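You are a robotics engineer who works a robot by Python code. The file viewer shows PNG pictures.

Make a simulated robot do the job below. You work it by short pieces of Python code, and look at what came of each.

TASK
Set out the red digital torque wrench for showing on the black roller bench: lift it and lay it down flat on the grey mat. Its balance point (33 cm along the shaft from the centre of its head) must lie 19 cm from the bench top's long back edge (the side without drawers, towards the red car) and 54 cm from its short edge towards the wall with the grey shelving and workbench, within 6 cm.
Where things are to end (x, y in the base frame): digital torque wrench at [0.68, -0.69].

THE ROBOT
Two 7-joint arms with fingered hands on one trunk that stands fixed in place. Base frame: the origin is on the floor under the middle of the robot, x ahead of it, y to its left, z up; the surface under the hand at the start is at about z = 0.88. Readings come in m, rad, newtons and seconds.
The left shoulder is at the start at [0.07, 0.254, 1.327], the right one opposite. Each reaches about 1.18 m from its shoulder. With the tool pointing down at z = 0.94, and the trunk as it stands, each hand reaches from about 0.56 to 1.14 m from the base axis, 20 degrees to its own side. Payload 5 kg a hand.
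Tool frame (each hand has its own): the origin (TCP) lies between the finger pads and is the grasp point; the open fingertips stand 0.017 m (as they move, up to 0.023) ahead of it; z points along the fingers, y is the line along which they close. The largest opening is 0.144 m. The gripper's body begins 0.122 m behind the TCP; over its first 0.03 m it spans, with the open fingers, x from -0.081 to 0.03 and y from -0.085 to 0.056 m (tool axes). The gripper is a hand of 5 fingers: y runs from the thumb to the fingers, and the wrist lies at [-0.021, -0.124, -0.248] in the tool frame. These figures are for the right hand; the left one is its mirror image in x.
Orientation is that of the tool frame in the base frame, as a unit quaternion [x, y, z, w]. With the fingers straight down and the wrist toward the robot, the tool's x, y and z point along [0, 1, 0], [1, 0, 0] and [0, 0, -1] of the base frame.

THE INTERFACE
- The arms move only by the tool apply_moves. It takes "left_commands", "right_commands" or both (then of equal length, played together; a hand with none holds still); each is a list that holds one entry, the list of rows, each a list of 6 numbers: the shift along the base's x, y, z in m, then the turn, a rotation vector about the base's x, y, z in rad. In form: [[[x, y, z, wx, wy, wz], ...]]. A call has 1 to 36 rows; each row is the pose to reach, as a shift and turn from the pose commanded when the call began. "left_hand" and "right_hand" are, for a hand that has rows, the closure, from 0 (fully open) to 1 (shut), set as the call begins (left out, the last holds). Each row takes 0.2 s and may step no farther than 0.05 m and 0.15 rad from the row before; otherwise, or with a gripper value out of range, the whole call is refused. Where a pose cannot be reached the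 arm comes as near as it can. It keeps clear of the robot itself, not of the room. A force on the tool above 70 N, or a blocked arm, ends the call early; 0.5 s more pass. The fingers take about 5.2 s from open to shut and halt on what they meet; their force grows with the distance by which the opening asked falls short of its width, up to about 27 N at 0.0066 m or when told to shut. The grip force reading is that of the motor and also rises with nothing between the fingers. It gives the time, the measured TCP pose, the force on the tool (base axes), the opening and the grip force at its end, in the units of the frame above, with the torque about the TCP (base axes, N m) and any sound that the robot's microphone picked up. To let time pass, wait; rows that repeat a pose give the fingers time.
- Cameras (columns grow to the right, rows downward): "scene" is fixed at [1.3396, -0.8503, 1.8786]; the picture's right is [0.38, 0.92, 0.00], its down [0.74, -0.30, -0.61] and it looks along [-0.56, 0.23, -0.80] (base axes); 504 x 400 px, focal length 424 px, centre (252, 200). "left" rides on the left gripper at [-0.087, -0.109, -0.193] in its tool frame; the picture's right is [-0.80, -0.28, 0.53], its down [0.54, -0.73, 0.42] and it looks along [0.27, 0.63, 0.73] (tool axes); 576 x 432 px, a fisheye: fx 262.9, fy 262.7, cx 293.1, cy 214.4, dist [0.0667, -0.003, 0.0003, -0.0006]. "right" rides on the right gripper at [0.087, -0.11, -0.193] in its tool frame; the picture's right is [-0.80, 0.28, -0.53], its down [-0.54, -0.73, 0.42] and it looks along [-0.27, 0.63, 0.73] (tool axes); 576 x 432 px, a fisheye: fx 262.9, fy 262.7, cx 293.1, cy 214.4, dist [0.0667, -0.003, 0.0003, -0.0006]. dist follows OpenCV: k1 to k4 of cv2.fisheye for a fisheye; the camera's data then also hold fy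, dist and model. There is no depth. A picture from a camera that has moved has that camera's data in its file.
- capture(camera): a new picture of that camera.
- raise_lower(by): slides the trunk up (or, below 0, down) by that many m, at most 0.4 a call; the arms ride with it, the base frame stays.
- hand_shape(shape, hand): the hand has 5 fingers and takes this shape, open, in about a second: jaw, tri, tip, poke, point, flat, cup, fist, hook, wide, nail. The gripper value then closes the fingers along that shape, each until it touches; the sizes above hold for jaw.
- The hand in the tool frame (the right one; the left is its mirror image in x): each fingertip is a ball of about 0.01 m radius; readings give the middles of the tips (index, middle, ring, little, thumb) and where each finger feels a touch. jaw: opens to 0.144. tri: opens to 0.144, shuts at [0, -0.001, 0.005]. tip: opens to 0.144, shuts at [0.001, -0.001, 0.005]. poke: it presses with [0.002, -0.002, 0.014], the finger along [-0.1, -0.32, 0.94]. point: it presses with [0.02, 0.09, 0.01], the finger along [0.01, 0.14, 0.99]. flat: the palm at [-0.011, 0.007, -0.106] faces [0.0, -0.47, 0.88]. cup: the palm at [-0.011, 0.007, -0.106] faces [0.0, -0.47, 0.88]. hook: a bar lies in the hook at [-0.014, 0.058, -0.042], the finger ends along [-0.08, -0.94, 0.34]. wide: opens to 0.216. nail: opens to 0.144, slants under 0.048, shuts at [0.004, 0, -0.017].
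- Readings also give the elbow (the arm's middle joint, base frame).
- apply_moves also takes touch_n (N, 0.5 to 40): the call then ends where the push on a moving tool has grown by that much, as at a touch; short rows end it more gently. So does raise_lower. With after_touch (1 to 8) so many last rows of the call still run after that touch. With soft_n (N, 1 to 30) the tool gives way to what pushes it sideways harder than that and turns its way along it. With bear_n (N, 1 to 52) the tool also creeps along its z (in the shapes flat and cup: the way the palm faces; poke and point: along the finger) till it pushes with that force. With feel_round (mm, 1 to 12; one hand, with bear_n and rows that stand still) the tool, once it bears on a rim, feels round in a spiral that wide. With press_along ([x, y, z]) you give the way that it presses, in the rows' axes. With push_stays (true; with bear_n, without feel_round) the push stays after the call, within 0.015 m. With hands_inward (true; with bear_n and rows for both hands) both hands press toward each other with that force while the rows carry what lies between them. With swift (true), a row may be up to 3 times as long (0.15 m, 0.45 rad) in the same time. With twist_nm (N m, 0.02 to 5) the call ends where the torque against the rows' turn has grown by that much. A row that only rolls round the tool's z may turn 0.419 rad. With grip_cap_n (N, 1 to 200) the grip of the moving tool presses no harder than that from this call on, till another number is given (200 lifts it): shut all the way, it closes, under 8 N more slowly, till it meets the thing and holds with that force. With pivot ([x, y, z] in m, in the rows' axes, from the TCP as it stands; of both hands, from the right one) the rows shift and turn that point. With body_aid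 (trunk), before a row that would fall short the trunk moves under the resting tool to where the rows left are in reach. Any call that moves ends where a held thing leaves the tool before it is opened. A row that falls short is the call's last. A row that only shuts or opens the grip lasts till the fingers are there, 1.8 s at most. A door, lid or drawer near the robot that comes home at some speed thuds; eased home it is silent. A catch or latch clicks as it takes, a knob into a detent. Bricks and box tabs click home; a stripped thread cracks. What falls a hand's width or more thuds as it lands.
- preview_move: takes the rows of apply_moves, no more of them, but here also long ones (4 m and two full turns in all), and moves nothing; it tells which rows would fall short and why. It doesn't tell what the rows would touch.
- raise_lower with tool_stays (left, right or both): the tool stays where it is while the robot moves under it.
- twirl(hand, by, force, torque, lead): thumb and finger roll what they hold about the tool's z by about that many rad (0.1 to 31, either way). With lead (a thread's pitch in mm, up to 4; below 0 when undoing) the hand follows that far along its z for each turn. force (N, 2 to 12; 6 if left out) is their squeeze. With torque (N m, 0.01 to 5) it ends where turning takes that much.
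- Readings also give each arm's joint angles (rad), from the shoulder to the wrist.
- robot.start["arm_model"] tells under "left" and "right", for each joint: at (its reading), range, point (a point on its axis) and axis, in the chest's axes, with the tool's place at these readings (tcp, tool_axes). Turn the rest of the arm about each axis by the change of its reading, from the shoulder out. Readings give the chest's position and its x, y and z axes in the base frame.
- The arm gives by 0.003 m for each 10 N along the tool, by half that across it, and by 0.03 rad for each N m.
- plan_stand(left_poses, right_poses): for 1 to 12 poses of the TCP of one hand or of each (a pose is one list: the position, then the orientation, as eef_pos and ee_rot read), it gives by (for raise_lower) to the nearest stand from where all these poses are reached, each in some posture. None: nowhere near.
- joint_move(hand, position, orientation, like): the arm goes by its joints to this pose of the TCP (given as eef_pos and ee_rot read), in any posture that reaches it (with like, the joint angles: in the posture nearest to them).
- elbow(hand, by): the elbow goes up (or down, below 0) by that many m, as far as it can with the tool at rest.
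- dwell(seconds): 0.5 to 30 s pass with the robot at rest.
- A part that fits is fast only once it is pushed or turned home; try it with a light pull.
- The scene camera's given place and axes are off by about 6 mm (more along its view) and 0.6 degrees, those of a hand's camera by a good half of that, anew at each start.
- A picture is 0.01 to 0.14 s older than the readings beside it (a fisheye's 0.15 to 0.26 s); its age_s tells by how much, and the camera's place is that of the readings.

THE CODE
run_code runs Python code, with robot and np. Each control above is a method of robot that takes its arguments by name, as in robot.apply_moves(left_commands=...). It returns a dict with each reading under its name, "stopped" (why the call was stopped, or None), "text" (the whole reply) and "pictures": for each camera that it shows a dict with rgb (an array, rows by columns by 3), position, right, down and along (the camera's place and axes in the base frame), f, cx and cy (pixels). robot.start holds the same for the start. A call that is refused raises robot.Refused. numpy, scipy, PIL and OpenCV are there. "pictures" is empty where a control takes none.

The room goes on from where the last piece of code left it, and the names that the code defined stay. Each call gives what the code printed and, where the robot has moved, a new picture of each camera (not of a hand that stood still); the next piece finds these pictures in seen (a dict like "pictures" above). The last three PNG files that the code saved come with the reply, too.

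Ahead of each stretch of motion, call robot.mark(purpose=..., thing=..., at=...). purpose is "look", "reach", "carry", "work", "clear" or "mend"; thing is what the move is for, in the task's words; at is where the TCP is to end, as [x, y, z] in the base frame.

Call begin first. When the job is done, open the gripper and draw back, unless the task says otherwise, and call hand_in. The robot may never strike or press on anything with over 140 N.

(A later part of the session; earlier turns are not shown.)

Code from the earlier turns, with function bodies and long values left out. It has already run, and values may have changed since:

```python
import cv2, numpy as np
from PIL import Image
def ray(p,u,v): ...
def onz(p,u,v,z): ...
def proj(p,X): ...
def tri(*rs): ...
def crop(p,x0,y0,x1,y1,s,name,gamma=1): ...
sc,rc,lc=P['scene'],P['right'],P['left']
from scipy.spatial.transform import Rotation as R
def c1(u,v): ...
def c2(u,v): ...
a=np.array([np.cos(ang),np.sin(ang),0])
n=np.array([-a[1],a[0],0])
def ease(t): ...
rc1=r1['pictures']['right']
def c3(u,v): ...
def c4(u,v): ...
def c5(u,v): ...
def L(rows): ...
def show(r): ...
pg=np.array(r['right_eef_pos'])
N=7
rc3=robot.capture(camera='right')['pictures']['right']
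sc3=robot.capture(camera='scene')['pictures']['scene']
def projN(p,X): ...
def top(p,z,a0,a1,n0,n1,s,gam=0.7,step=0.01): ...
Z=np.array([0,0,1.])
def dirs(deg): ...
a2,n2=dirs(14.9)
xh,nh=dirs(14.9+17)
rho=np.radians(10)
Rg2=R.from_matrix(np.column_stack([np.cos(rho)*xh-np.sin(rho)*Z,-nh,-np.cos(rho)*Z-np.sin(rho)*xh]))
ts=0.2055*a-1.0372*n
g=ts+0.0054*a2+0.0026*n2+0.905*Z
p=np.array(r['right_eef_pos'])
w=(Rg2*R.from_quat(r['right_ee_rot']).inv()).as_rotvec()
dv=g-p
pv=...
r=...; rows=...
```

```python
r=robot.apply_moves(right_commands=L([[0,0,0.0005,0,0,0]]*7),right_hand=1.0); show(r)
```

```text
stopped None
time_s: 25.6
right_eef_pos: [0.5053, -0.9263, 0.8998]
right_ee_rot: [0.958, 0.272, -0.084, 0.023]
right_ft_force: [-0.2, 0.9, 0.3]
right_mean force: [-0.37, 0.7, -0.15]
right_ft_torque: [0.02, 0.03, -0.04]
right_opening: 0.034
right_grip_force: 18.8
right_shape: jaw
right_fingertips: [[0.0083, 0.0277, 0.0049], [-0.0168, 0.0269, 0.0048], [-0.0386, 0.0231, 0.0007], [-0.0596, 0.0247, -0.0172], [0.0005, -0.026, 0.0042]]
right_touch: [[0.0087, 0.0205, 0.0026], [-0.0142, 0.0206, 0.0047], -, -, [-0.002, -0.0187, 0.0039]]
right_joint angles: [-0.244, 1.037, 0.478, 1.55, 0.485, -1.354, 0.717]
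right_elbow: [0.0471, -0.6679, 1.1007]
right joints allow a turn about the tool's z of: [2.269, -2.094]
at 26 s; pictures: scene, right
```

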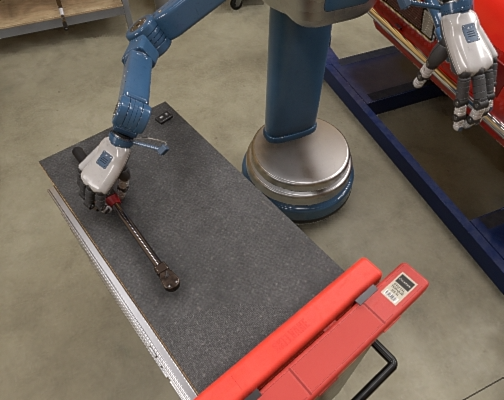

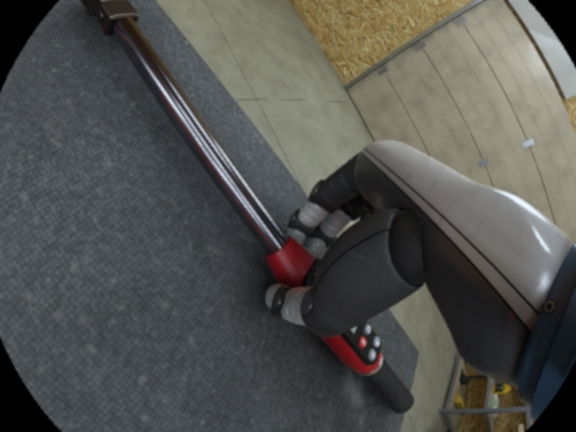

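```python
r=robot.dwell(seconds=1.0); show(r)
rcg=robot.capture(camera='right')['pictures']['right']; scg=robot.capture(camera='scene')['pictures']['scene']
crop(rcg,230,190,400,350,7,'c3.png',0.8); crop(scg,60,135,150,230,11,'c5.png',0.7)
```

```text
stopped None
time_s: 26.6
right_eef_pos: [0.5053, -0.9263, 0.8998]
right_ee_rot: [0.958, 0.272, -0.084, 0.023]
right_ft_force: [0.1, 0.7, 0.4]
right_mean force: [-0.26, 0.95, 0.17]
right_ft_torque: [0.02, 0.04, -0.03]
right_opening: 0.034
right_grip_force: 18.7
right_shape: jaw
right_fingertips: [[0.0083, 0.0277, 0.0049], [-0.0168, 0.0269, 0.0048], [-0.0386, 0.0231, 0.0007], [-0.0596, 0.0247, -0.0172], [0.0005, -0.026, 0.0042]]
right_touch: [[0.0078, 0.0205, 0.0017], [-0.0141, 0.0191, 0.0041], -, -, [-0.0018, -0.0188, 0.0038]]
right_joint angles: [-0.244, 1.037, 0.478, 1.55, 0.485, -1.354, 0.717]
right_elbow: [0.0471, -0.6679, 1.1007]
at 27 s; pictures: scene, c3.png, c5.png
```

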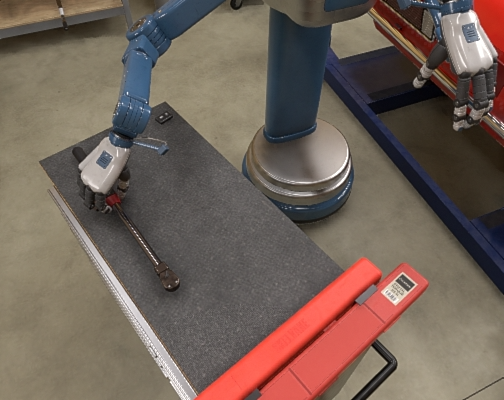

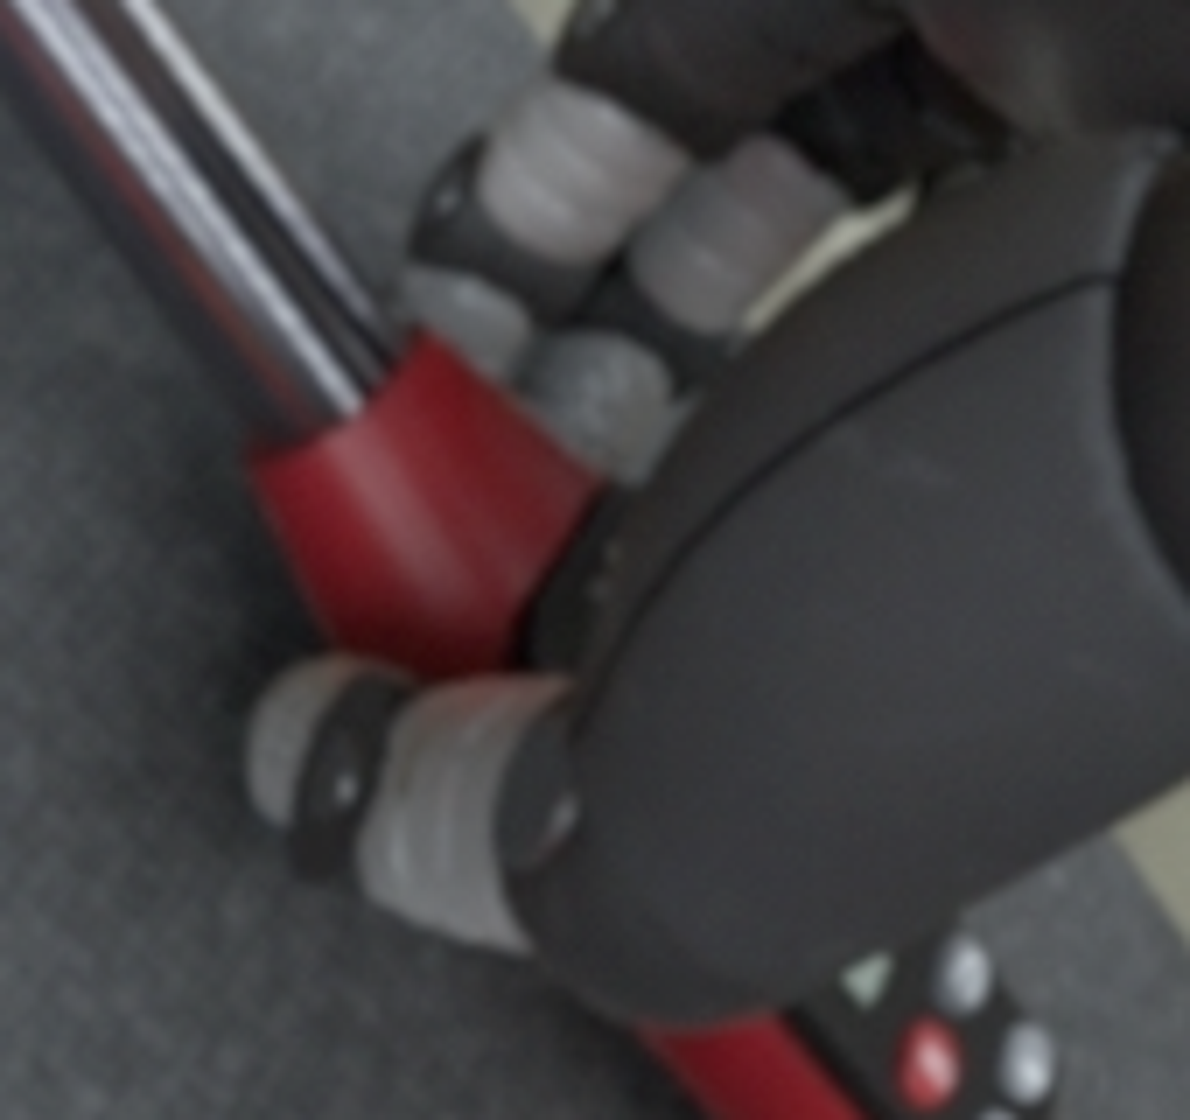

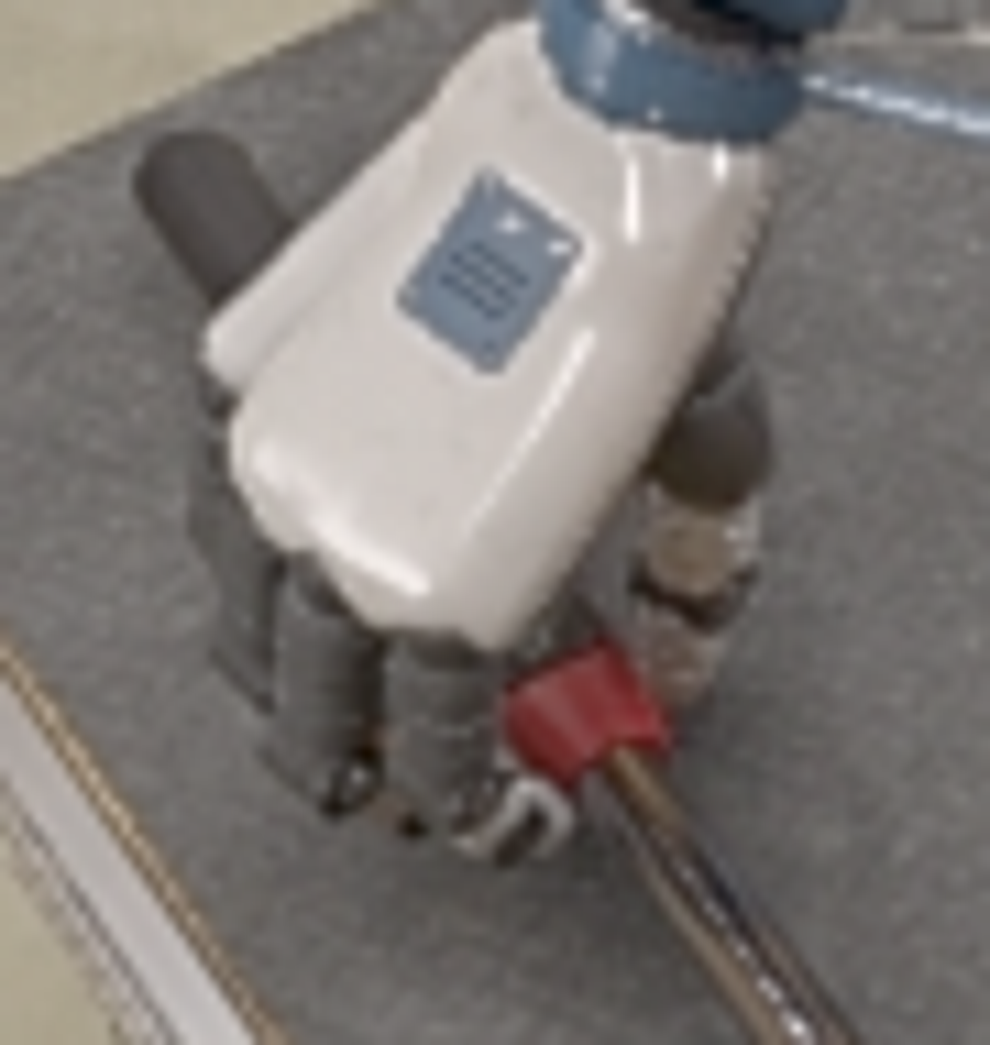

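```python
xh3,nh3=dirs(14.9+9)
w=(R.from_rotvec(-np.radians(2)*xh3)*R.from_rotvec(-np.radians(8)*Z)).as_rotvec()
dv=0.001*a2-0.0018*n2-0.0014*Z
robot.mark(purpose='mend',thing='red digital torque wrench',at=list(map(float,np.array(r['right_eef_pos'])+dv)))
r=robot.apply_moves(right_commands=L([np.zeros(6)]+[np.r_[dv,w]*ease(i/4) for i in range(1,5)]),right_hand=0.67); show(r)
r=robot.apply_moves(right_commands=L([np.zeros(6)]),right_hand=1.0); show(r)
```

```text
stopped None
time_s: 28.8
right_eef_pos: [0.5061, -0.929, 0.9008]
right_ee_rot: [0.975, 0.203, -0.079, 0.036]
right_ft_force: [-0.6, -0.2, 1.4]
right_ft_torque: [0.0, 0.02, 0.02]
right_opening: 0.0473
right_grip_force: 0.0
right_shape: jaw
right_fingertips: [[0.0079, 0.0348, 0.0063], [-0.0157, 0.0335, 0.0061], [-0.0399, 0.0347, 0.0], [-0.0603, 0.0373, -0.0171], [-0.0008, -0.0355, 0.0041]]
right_joint angles: [-0.192, 1.026, 0.431, 1.55, 0.391, -1.419, 0.859]
right_elbow: [0.0585, -0.6618, 1.0951]
right joints allow a turn about the tool's z of: [1.222, -2.269]
stopped None
time_s: 30.3
right_eef_pos: [0.5063, -0.9285, 0.9003]
right_ee_rot: [0.975, 0.205, -0.081, 0.036]
right_ft_force: [-1.7, 0.7, 1.6]
right_mean force: [-0.04, -0.01, -0.09]
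right_ft_torque: [0.01, 0.01, 0.06]
right_opening: 0.0322
right_grip_force: 26.8
right_shape: jaw
right_fingertips: [[0.0079, 0.0243, 0.0052], [-0.0147, 0.0247, 0.0057], [-0.0389, 0.022, 0.0], [-0.0591, 0.0228, -0.0175], [0.0003, -0.029, 0.004]]
right_touch: [[0.0073, 0.0171, 0.0031], [-0.0139, 0.0182, 0.0051], [-0.0369, 0.0142, 0.0006], -, [-0.0018, -0.0216, 0.0046]]
right_joint angles: [-0.192, 1.028, 0.429, 1.548, 0.393, -1.421, 0.855]
right_elbow: [0.0592, -0.6648, 1.0967]
right joints allow a turn about the tool's z of: [1.222, -2.269]
at 30 s; pictures: scene, right
```

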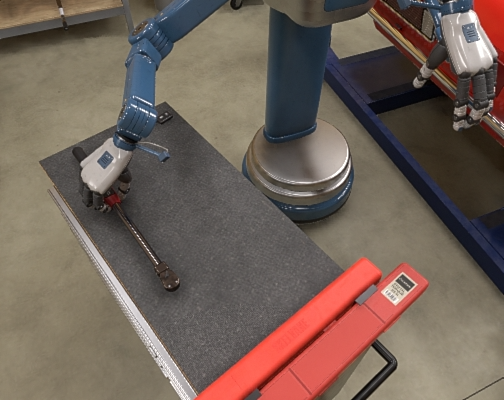

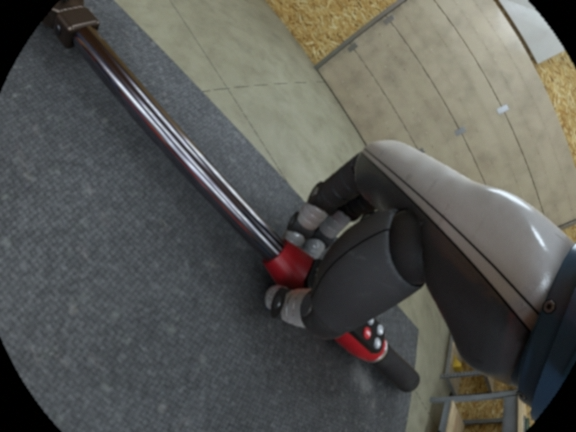

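```python
rcg=seen['right']; scg=seen['scene']; pg=np.array(r['right_eef_pos'])
robot.mark(purpose='carry',thing='red digital torque wrench',at=list(map(float,pg+[0,0,0.02])))
N=7
r=robot.apply_moves(right_commands=L([[0,0,0.022*ease(i/N),0,0,0] for i in range(1,N+1)])); show(r)
def track(pa,pb,pts):
    g1=cv2.cvtColor(pa['rgb'],cv2.COLOR_RGB2GRAY); g2=cv2.cvtColor(pb['rgb'],cv2.COLOR_RGB2GRAY)
    pts=np.float32(pts).reshape(-1,1,2)
    q,st,e=cv2.calcOpticalFlowPyrLK(g1,g2,pts,None,winSize=(13,13),maxLevel=2); return (q-pts).reshape(-1,2)
rc4=robot.capture(camera='right')['pictures']['right']
TP=[(70,28),(93,22),(278,254),(377,343)]
print(track(rcg,rc4,TP))
```

```text
stopped None
time_s: 32.0
right_eef_pos: [0.5061, -0.9306, 0.921]
right_ee_rot: [0.975, 0.205, -0.081, 0.036]
right_ft_force: [0.8, 0.0, -13.8]
right_ft_torque: [-0.04, 0.08, -0.01]
right_opening: 0.029
right_grip_force: 26.3
right_shape: jaw
right_fingertips: [[0.0085, 0.025, 0.0058], [-0.0151, 0.0245, 0.007], [-0.0387, 0.0213, 0.0], [-0.0591, 0.0228, -0.0175], [0.0024, -0.0289, 0.0046]]
right_touch: [[0.0082, 0.0165, 0.0037], [-0.0153, 0.0171, 0.0053], [-0.0381, 0.0141, -0.0005], -, [-0.0008, -0.0212, 0.0035]]
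right_joint angles: [-0.195, 1.04, 0.459, 1.571, 0.403, -1.454, 0.841]
right_elbow: [0.0572, -0.6667, 1.1025]
right joints allow a turn about the tool's z of: [1.047, -2.269]
[[  0.47    14.3019]
 [-11.0227  -0.586 ]
 [ -2.1889   1.0382]
 [  2.7701   1.4684]]
at 32 s; pictures: scene, right
```

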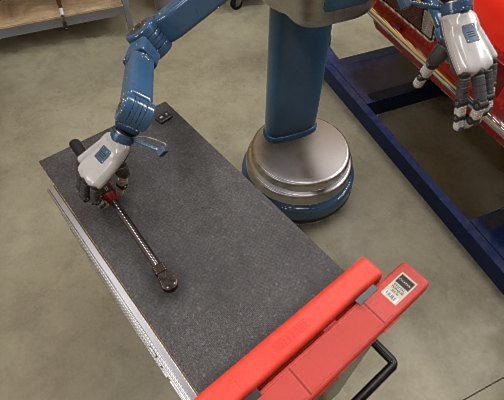

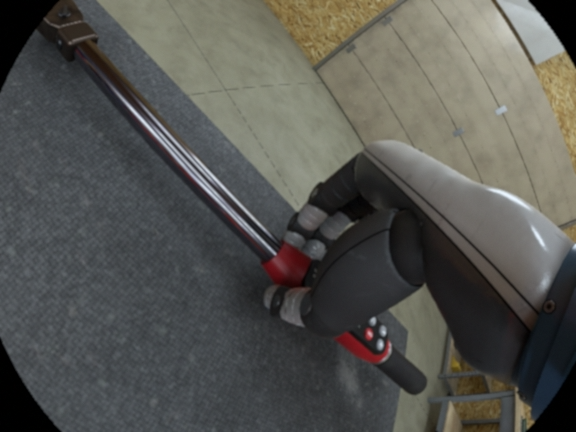

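```python
sc4=robot.capture(camera='scene')['pictures']['scene']
def cr(p,x0,y0,x1,y1,s,gamma=0.6):
    a_=(255*(p['rgb'][y0:y1,x0:x1]/255.)**gamma).astype(np.uint8)
    return np.array(Image.fromarray(a_).resize(((x1-x0)*s,(y1-y0)*s),Image.BICUBIC))
Image.fromarray(np.hstack([cr(rcg,35,0,115,80,10),cr(rc4,35,0,115,80,10)])).save('c3.png')
Image.fromarray(np.hstack([cr(scg,145,252,185,297,20),cr(sc4,145,252,185,297,20)])).save('c4.png')
```

```text
at 32 s; pictures: c3.png, c4.png
```

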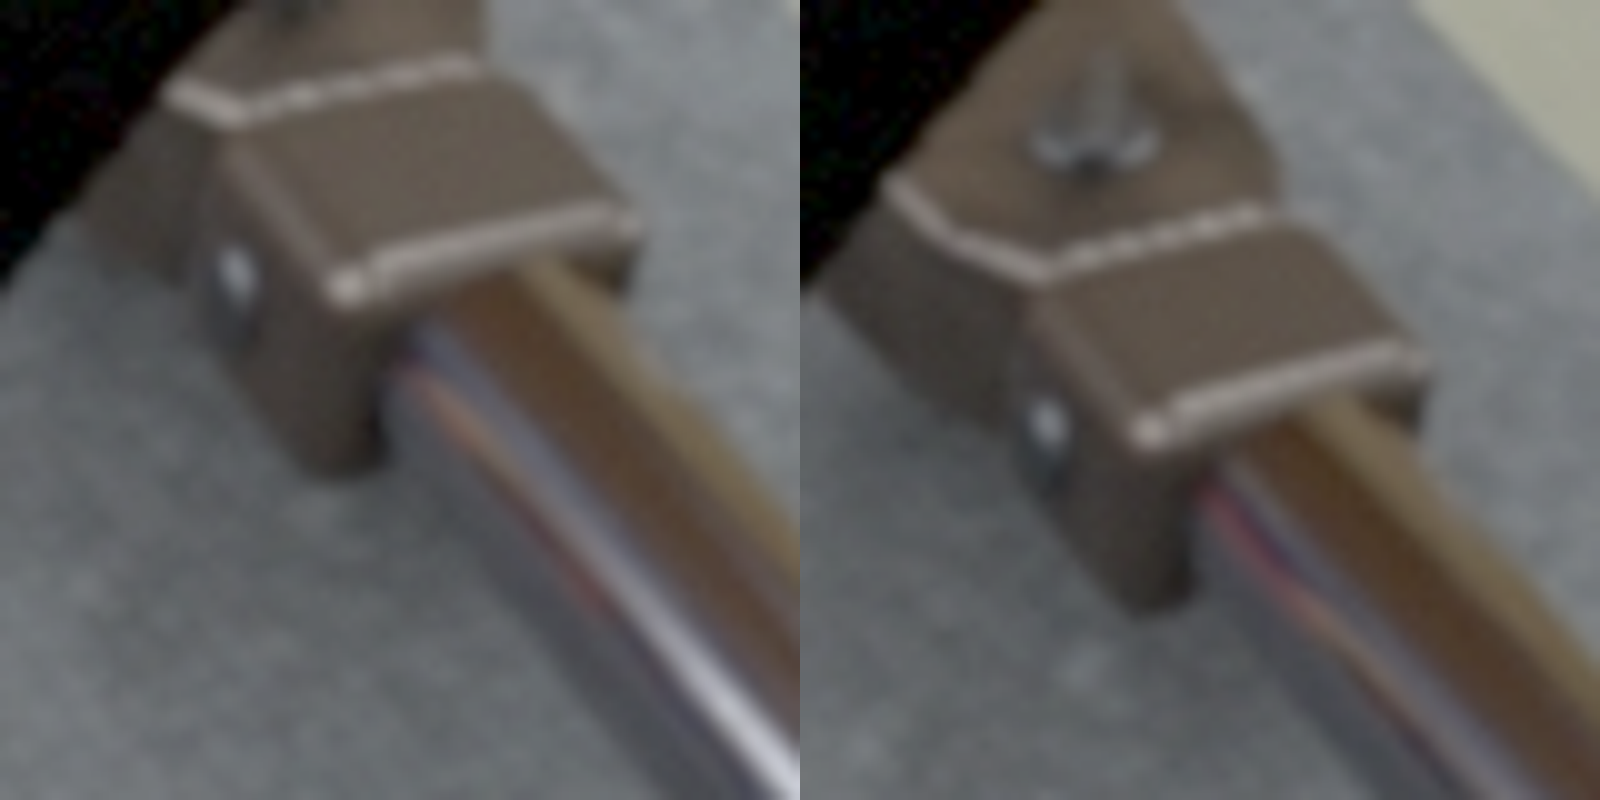

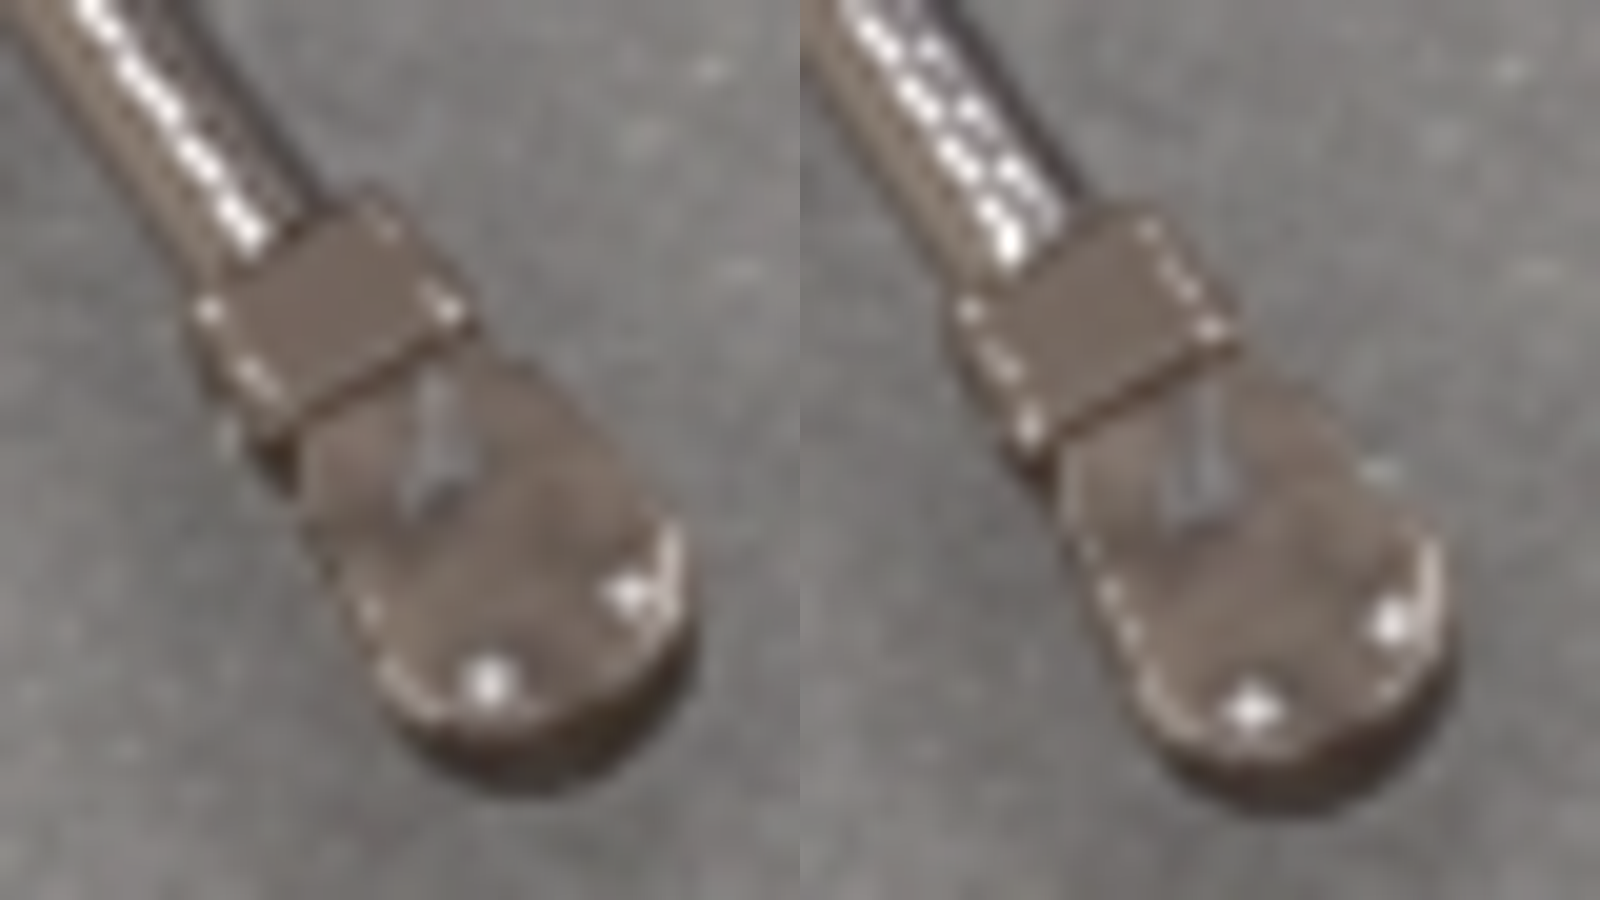

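```python
hs=lambda u,v:(145+u/20-.5,252+v/20-.5); hr=lambda u,v:(35+u/10-.5,v/10-.5)
A=tri(ray(scg,*hs(335,305)),ray(rcg,*hr(425,170)))[0]; B=tri(ray(sc4,*hs(295,321)),ray(rc4,*hr(425,315)))[0]
print(A,B,B-A, rc4['position']-rcg['position'])
```

```text
[ 0.7787 -0.8598  0.9226] [ 0.7814 -0.8642  0.9263] [ 0.0027 -0.0045  0.0037] [0.0001 0.0001 0.0209]
at 32 s; pictures: none, as the robot has not moved
```

```python
N=7
d6=np.r_[0.012*Z,-np.radians(5)*n2]
robot.mark(purpose='carry',thing='red digital torque wrench',at=list(map(float,np.array(r['right_eef_pos'])+d6[:3])))
r=robot.apply_moves(right_commands=L([d6*ease(i/N) for i in range(1,N+1)])); show(r)
rc5=robot.capture(camera='right')['pictures']['right']; sc5=robot.capture(camera='scene')['pictures']['scene']
TP=[(70,42),(64,14),(276,255),(380,344)]
print(track(rc4,rc5,TP))
Image.fromarray(np.hstack([cr(rc4,35,0,115,80,10),cr(rc5,35,0,115,80,10)])).save('c3.png')
Image.fromarray(np.hstack([cr(sc4,145,252,185,297,20),cr(sc5,145,252,185,297,20)])).save('c4.png')
```

```text
stopped None
time_s: 34.6
right_eef_pos: [0.5055, -0.9286, 0.9326]
right_ee_rot: [0.978, 0.203, -0.037, 0.033]
right_ft_force: [-0.1, -0.7, -13.7]
right_ft_torque: [-0.05, 0.12, -0.04]
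right_opening: 0.0286
right_grip_force: 27.0
right_shape: jaw
right_fingertips: [[0.0087, 0.0238, 0.0064], [-0.0152, 0.025, 0.0061], [-0.0396, 0.0225, 0.0003], [-0.0591, 0.0228, -0.0175], [0.0012, -0.0278, 0.004]]
right_touch: [[0.0079, 0.0176, 0.0055], [-0.0137, 0.0183, 0.0048], [-0.0378, 0.0136, 0.0005], -, [-0.0016, -0.0204, 0.0039]]
right_joint angles: [-0.236, 1.005, 0.553, 1.609, 0.428, -1.424, 0.838]
right_elbow: [0.0435, -0.6613, 1.0935]
right joints allow a turn about the tool's z of: [1.047, -2.443]
[[-18.842   20.8557]
 [-30.6485  40.6509]
 [ -4.0096   1.8549]
 [  9.8513  -4.3716]]
at 35 s; pictures: scene, right, c3.png, c4.png
```

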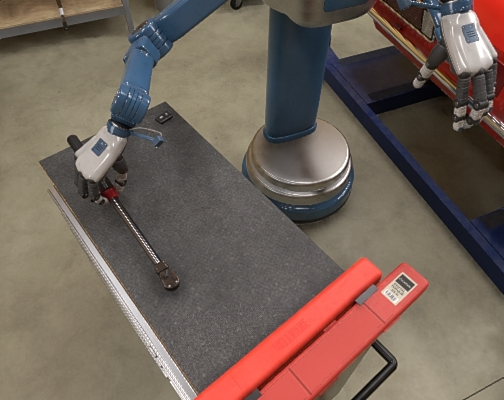

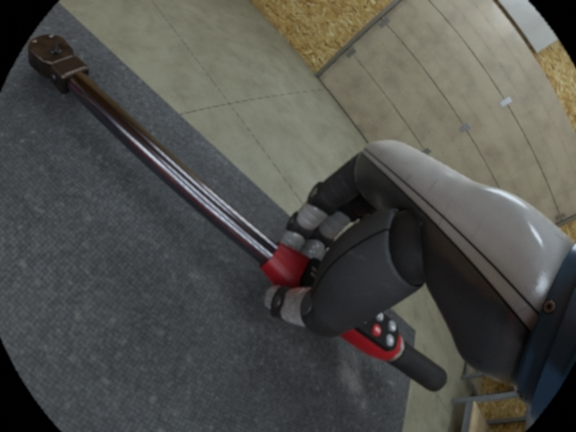

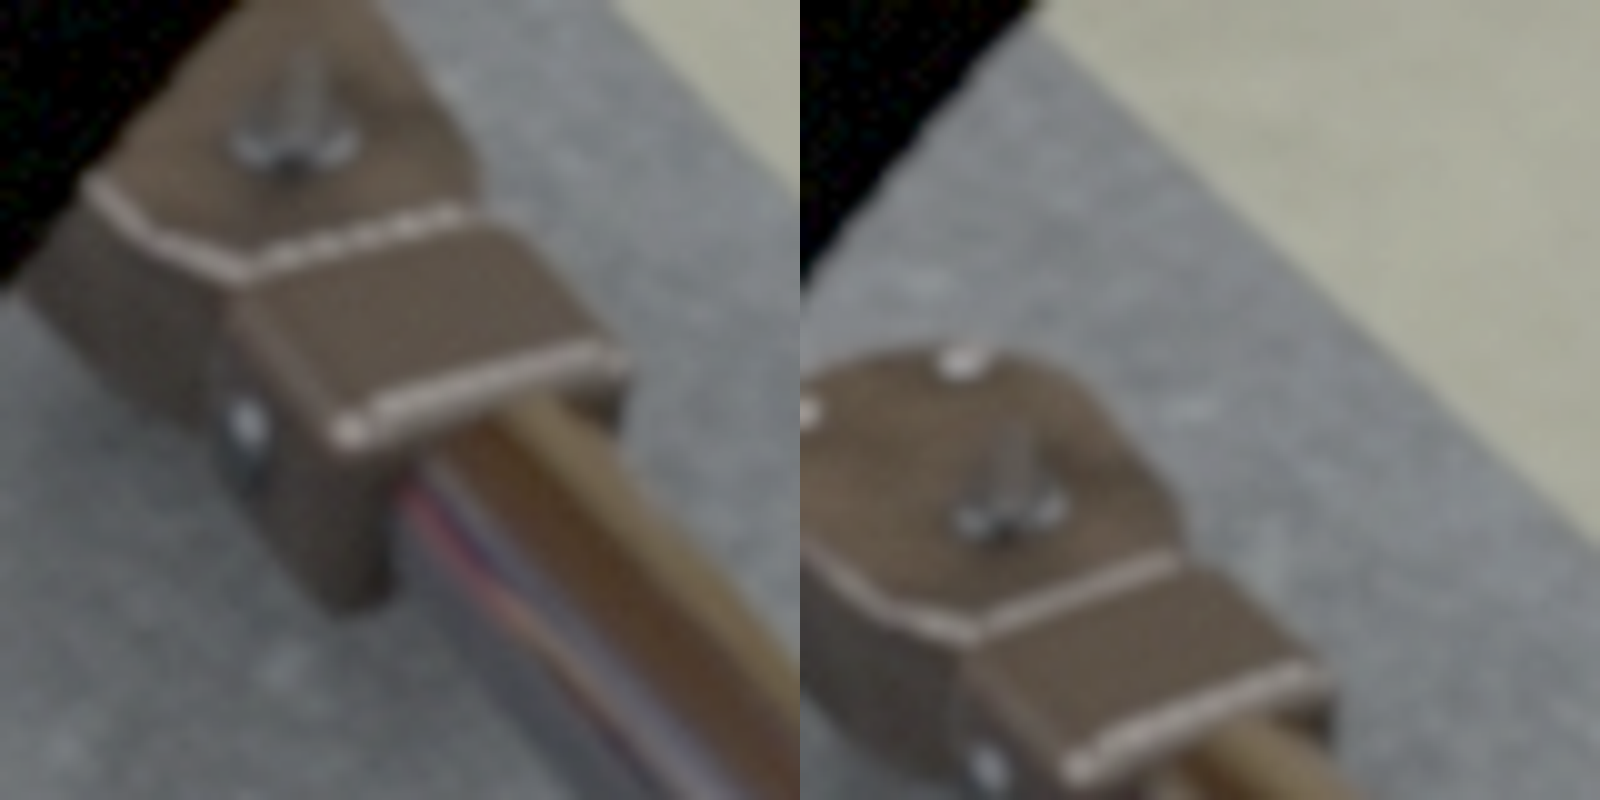

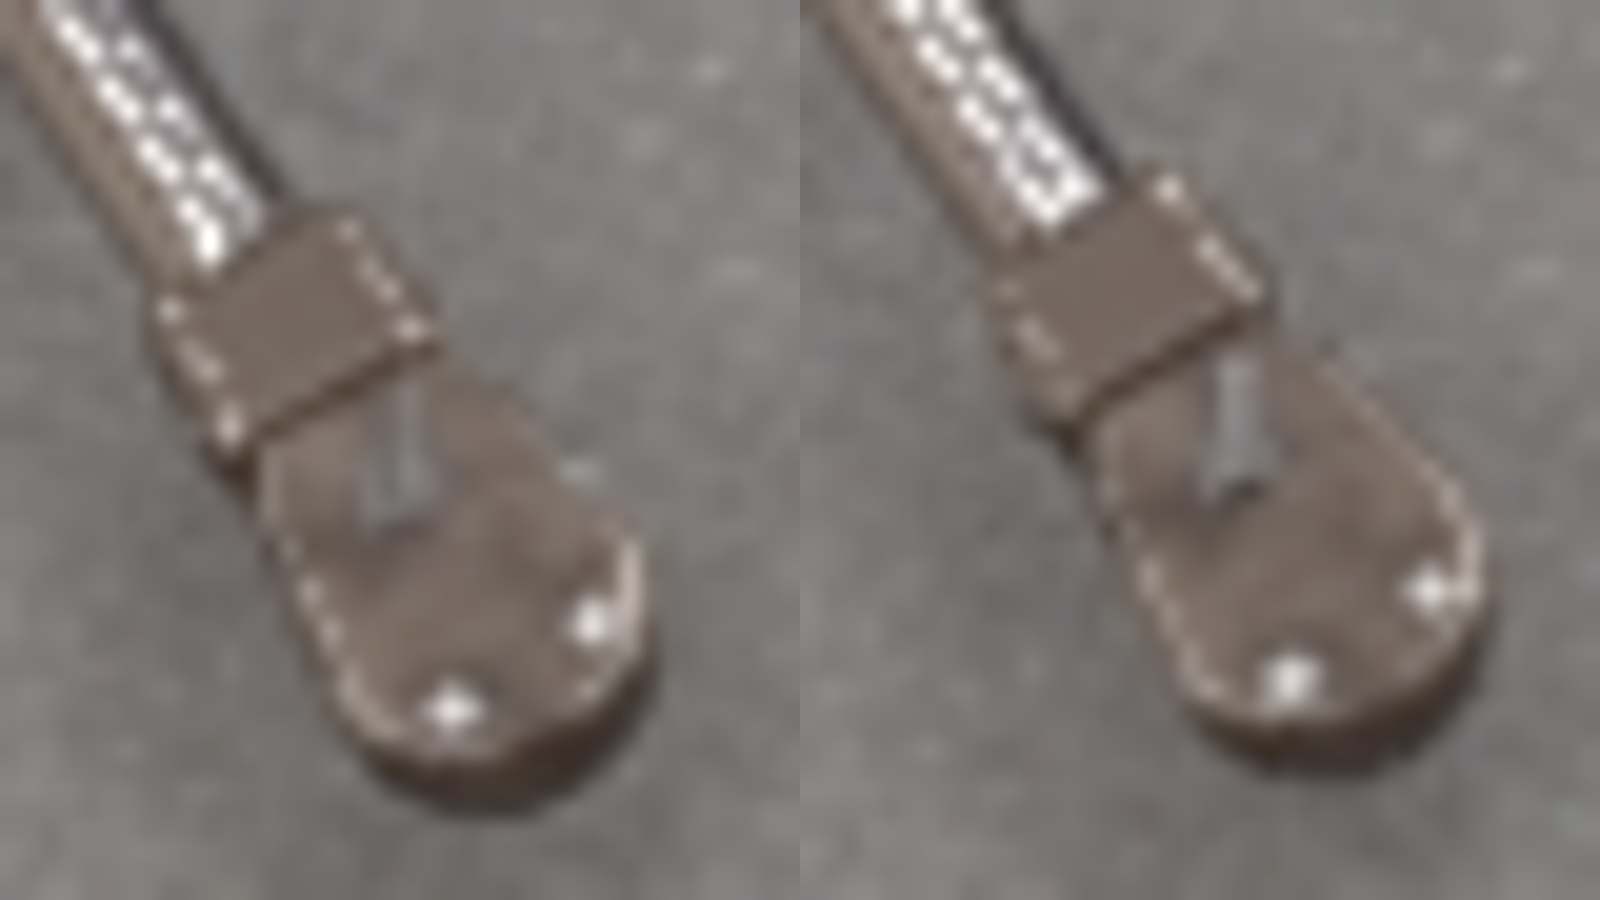

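```python
print(robot.dwell(seconds=0.5)['right_ft_torque'])
N=7
d6=np.r_[-0.0345*Z,np.radians(3)*n2]
robot.mark(purpose='mend',thing='red digital torque wrench',at=list(map(float,np.array(r['right_eef_pos'])+d6[:3])))
r=robot.apply_moves(right_commands=L([d6*ease(i/N) for i in range(1,N+1)])); show(r)
if r['stopped'] is None:
    r=robot.apply_moves(right_commands=L([np.zeros(6)]),right_hand=0.68); show(r)
rc6=robot.capture(camera='right')['pictures']['right']; sc6=robot.capture(camera='scene')['pictures']['scene']
Image.fromarray(np.vstack([top(p,0.904,0.06,0.36,-1.0,-1.08,0.0002) for p in (rc3,rcg,rc6)])).save('t1.png')
Image.fromarray(np.vstack([top(p,0.906,-0.08,0.6,-0.99,-1.10,0.0004,step=0.02) for p in (rcg,rc6,scg,sc6)])).save('t2.png')
```

```text
[-0.02, 0.08, -0.05]
stopped None
time_s: 37.0
right_eef_pos: [0.5076, -0.9267, 0.9031]
right_ee_rot: [0.976, 0.204, -0.06, 0.036]
right_ft_force: [0.3, 2.4, -2.6]
right_ft_torque: [0.04, -0.17, -0.08]
right_opening: 0.0289
right_grip_force: 27.1
right_shape: jaw
right_fingertips: [[0.0091, 0.0236, 0.0056], [-0.0152, 0.025, 0.0061], [-0.0396, 0.0225, 0.0003], [-0.0591, 0.0228, -0.0175], [-0.0001, -0.0295, 0.0039]]
right_touch: [[0.0081, 0.0169, 0.0041], [-0.0135, 0.0186, 0.0051], [-0.0379, 0.0149, 0.0001], -, [-0.0023, -0.0216, 0.0039]]
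right_joint angles: [-0.206, 1.004, 0.471, 1.566, 0.389, -1.405, 0.853]
right_elbow: [0.0516, -0.6568, 1.0879]
right joints allow a turn about the tool's z of: [1.222, -2.269]
stopped None
time_s: 39.8
right_eef_pos: [0.5071, -0.9267, 0.9034]
right_ee_rot: [0.977, 0.202, -0.061, 0.034]
right_ft_force: [0.1, -0.1, -0.4]
right_mean force: [0.33, -0.2, -2.43]
right_ft_torque: [-0.01, 0.0, -0.02]
right_opening: 0.0466
right_grip_force: 0.0
right_shape: jaw
right_fingertips: [[0.0086, 0.0327, 0.0066], [-0.0147, 0.0345, 0.0061], [-0.0392, 0.0339, -0.0002], [-0.0614, 0.0375, -0.0173], [-0.0004, -0.0353, 0.0032]]
right_joint angles: [-0.202, 1.004, 0.469, 1.564, 0.393, -1.408, 0.85]
right_elbow: [0.0526, -0.6599, 1.0879]
right joints allow a turn about the tool's z of: [1.222, -2.269]
at 40 s; pictures: scene, right, t1.png, t2.png
```

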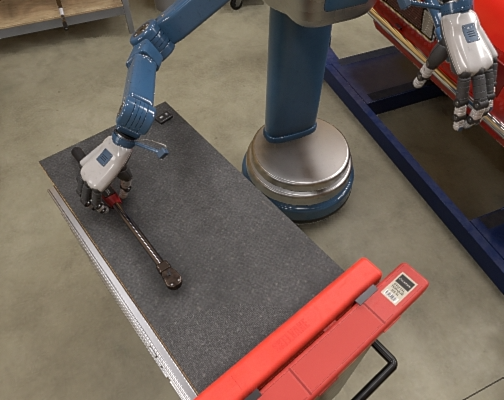

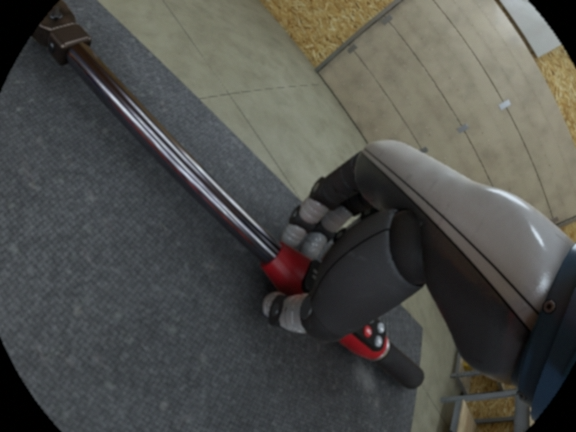

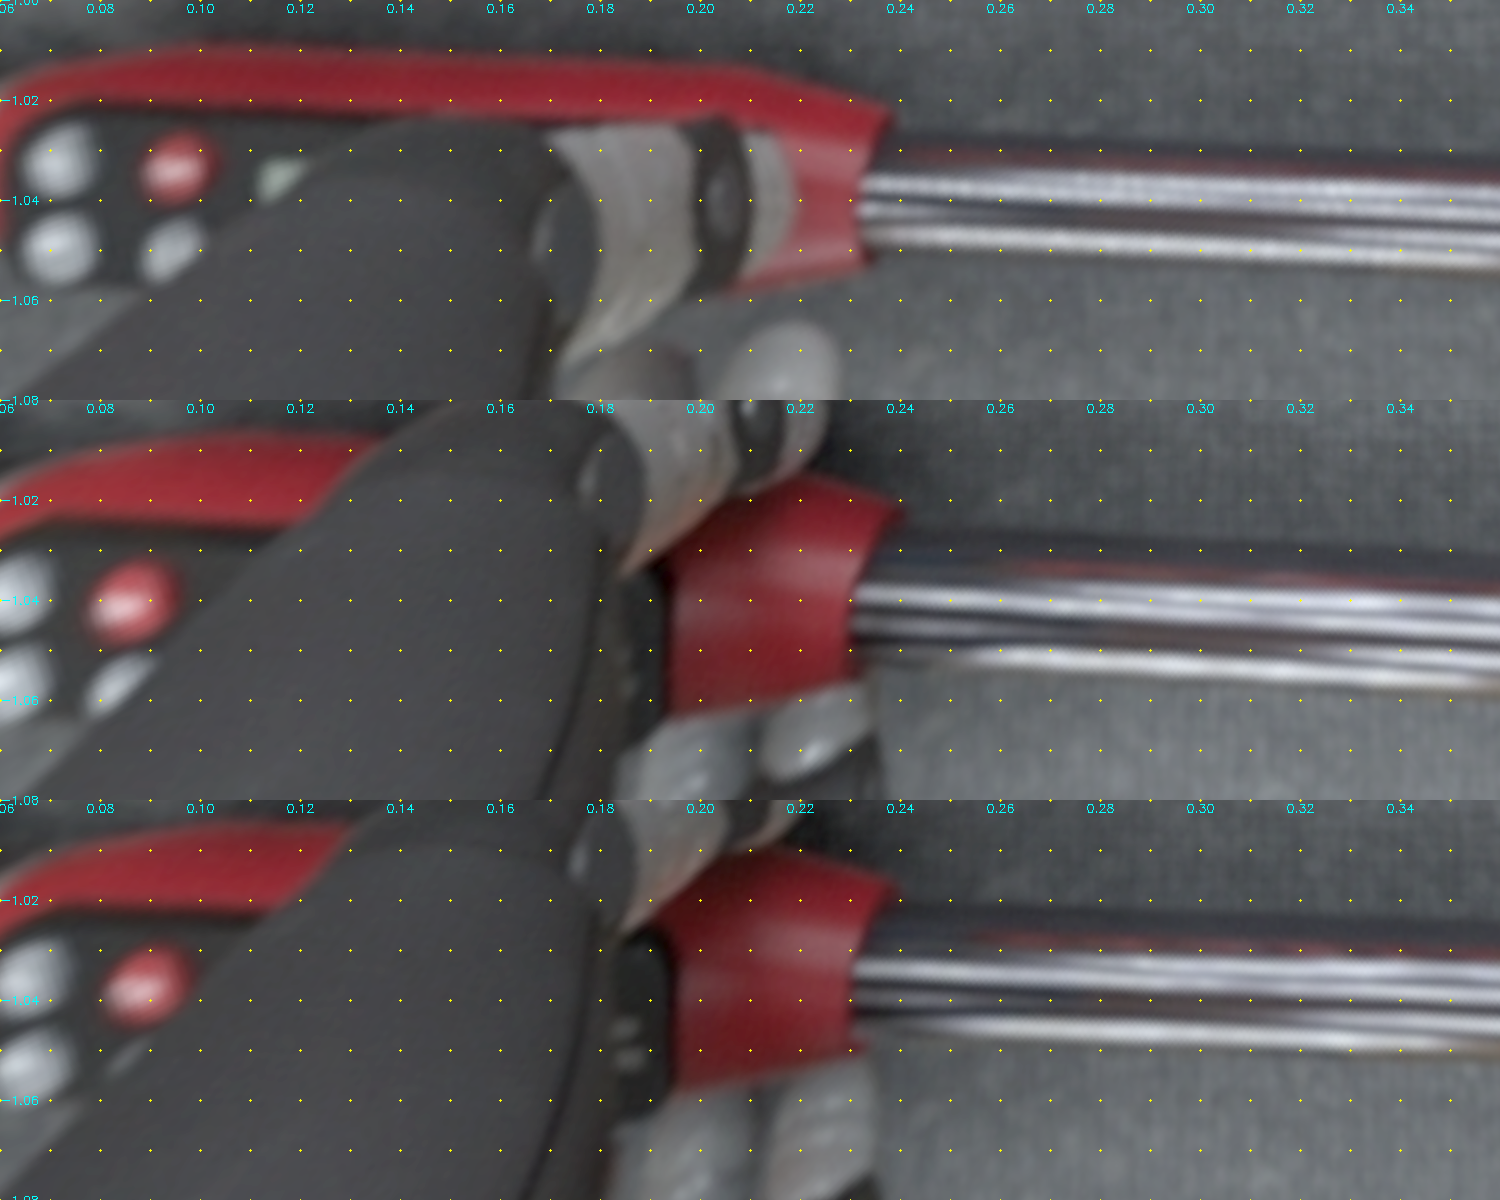

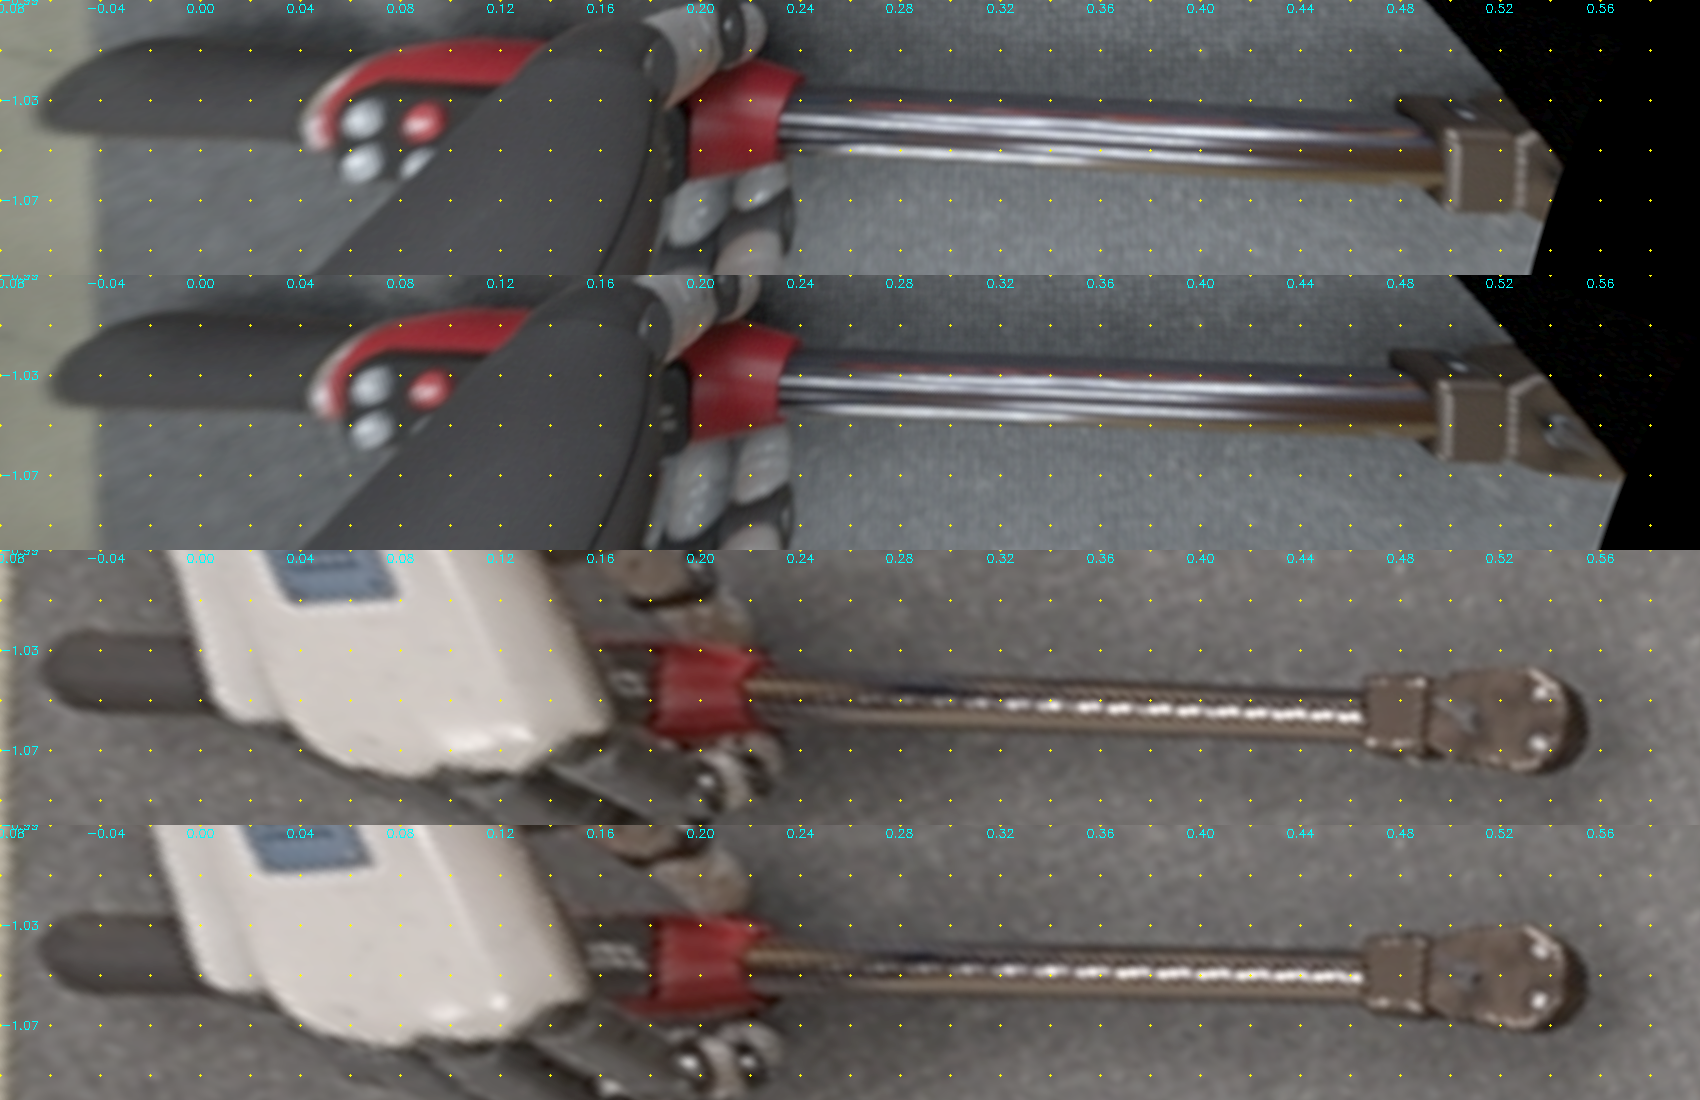

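```python
a2,n2=dirs(15.8)
Rm=R.from_quat(r['right_ee_rot']); print(Rm.as_matrix())
d6=np.r_[0.0065*a2+0.0025*n2,-np.radians(1.3)*xh3]
rows=[d6*ease(min(1,i/3))+np.r_[0,0,-0.0012*i,0,0,0] for i in range(1,11)]
robot.mark(purpose='mend',thing='red digital torque wrench',at=list(map(float,np.array(r['right_eef_pos'])+d6[:3]-0.006*Z)))
r=robot.apply_moves(right_commands=L(rows),touch_n=4); show(r)
def world(r):
    t=np.array(r['right_eef_pos']); Rm=R.from_quat(r['right_ee_rot'])
    for nm,x,c in zip('imrlt',r['right_fingertips'],r.get('right_touch') or [None]*5):
        X=t+Rm.apply(x); s='%s tip a %.4f n %.4f z %.4f'%(nm,X@a,X@n,X[2])
        if c is not None and not isinstance(c,str): C=t+Rm.apply(c); s+='  touch a %.4f n %.4f z %.4f'%(C@a,C@n,C[2])
        print(s)
print(repr(r.get('right_touch')))
try: world(r)
except Exception as e: print(e)
```

```text
[[ 0.911   0.3988 -0.1054]
 [ 0.3905 -0.9161 -0.0911]
 [-0.1329  0.0418 -0.9902]]
stopped stopped in row 3 (right hand): the force on the tool changed by as much as was asked; the commanded pose now lies on the row's line, as far along as the tool got
time_s: 40.9
right_eef_pos: [0.5088, -0.9268, 0.9009]
right_ee_rot: [0.976, 0.203, -0.064, 0.038]
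right_ft_force: [0.5, 0.4, 0.0]
right_ft_torque: [-0.01, -0.03, 0.02]
right_opening: 0.0466
right_grip_force: 0.0
right_shape: jaw
right_fingertips: [[0.0086, 0.0327, 0.0066], [-0.0149, 0.0329, 0.006], [-0.0392, 0.0339, -0.0002], [-0.0614, 0.0375, -0.0173], [-0.0001, -0.0341, 0.0037]]
right_touch: [-, -, -, -, [0.005, -0.0391, 0.0181]]
right_joint angles: [-0.201, 1.0, 0.463, 1.564, 0.38, -1.405, 0.855]
right_elbow: [0.0536, -0.6562, 1.0882]
right joints allow a turn about the tool's z of: [1.222, -2.269]
stopped in row 3 (right hand): the force on the tool changed by as much as was asked; the commanded pose now lies on the row's line, as far along as the tool got
[None, None, None, None, [0.005, -0.0391, 0.0181]]
i tip a 0.2251 n -1.0674 z 0.8947
m tip a 0.2021 n -1.0701 z 0.8986
r tip a 0.1791 n -1.0733 z 0.9082
l tip a 0.1600 n -1.0781 z 0.9284
t tip a 0.2093 n -1.0018 z 0.8956  touch a 0.2118 n -0.9973 z 0.8804
at 41 s; pictures: scene, right
```

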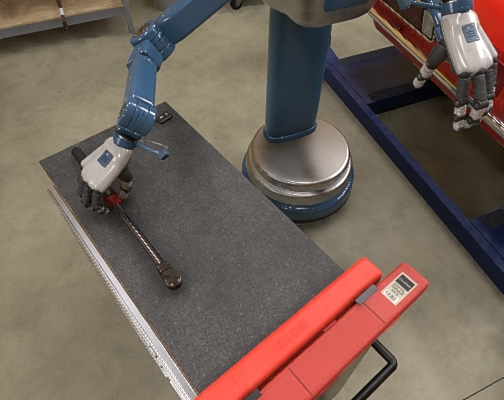

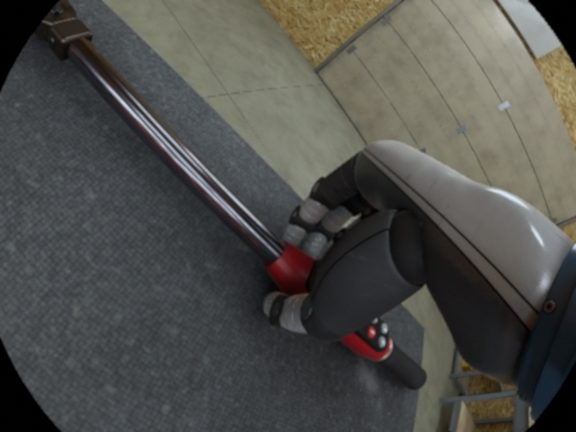

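```python
d6=np.r_[0.004*a2+0.002*n2,np.radians(2.7)*xh3]
rows=[d6*ease(i/3) for i in range(1,4)]+[d6+np.r_[0,0,-0.0007*i,0,0,0] for i in range(1,8)]
robot.mark(purpose='mend',thing='red digital torque wrench',at=list(map(float,np.array(r['right_eef_pos'])+d6[:3]-0.002*Z)))
r=robot.apply_moves(right_commands=L(rows),touch_n=4); show(r); world(r)
print(R.from_quat(r['right_ee_rot']).as_matrix())
```

```text
stopped stopped in row 7 (right hand): the force on the tool changed by as much as was asked; the commanded pose now lies on the row's line, as far along as the tool got
time_s: 42.9
right_eef_pos: [0.5108, -0.9253, 0.8978]
right_ee_rot: [0.976, 0.205, -0.069, 0.021]
right_ft_force: [-0.3, 0.1, 0.3]
right_ft_torque: [0.01, -0.05, -0.03]
right_opening: 0.0472
right_grip_force: 0.1
right_shape: jaw
right_fingertips: [[0.0081, 0.0329, 0.0045], [-0.0149, 0.0329, 0.006], [-0.0392, 0.0339, -0.0002], [-0.0614, 0.0375, -0.0173], [-0.0001, -0.0341, 0.0037]]
right_touch: [[0.0138, 0.0341, 0.017], -, -, -, -]
right_joint angles: [-0.168, 1.012, 0.44, 1.534, 0.414, -1.422, 0.836]
right_elbow: [0.0623, -0.658, 1.0906]
right joints allow a turn about the tool's z of: [1.222, -2.269]
stopped in row 7 (right hand): the force on the tool changed by as much as was asked; the commanded pose now lies on the row's line, as far along as the tool got
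i tip a 0.2273 n -1.0665 z 0.8926  touch a 0.2313 n -1.0674 z 0.8794
m tip a 0.2045 n -1.0691 z 0.8944
r tip a 0.1816 n -1.0727 z 0.9040
l tip a 0.1626 n -1.0783 z 0.9242
t tip a 0.2116 n -1.0008 z 0.8937
[[ 0.9064  0.4031 -0.1261]
 [ 0.3973 -0.9151 -0.0693]
 [-0.1433  0.0127 -0.9896]]
at 43 s; pictures: scene, right
```

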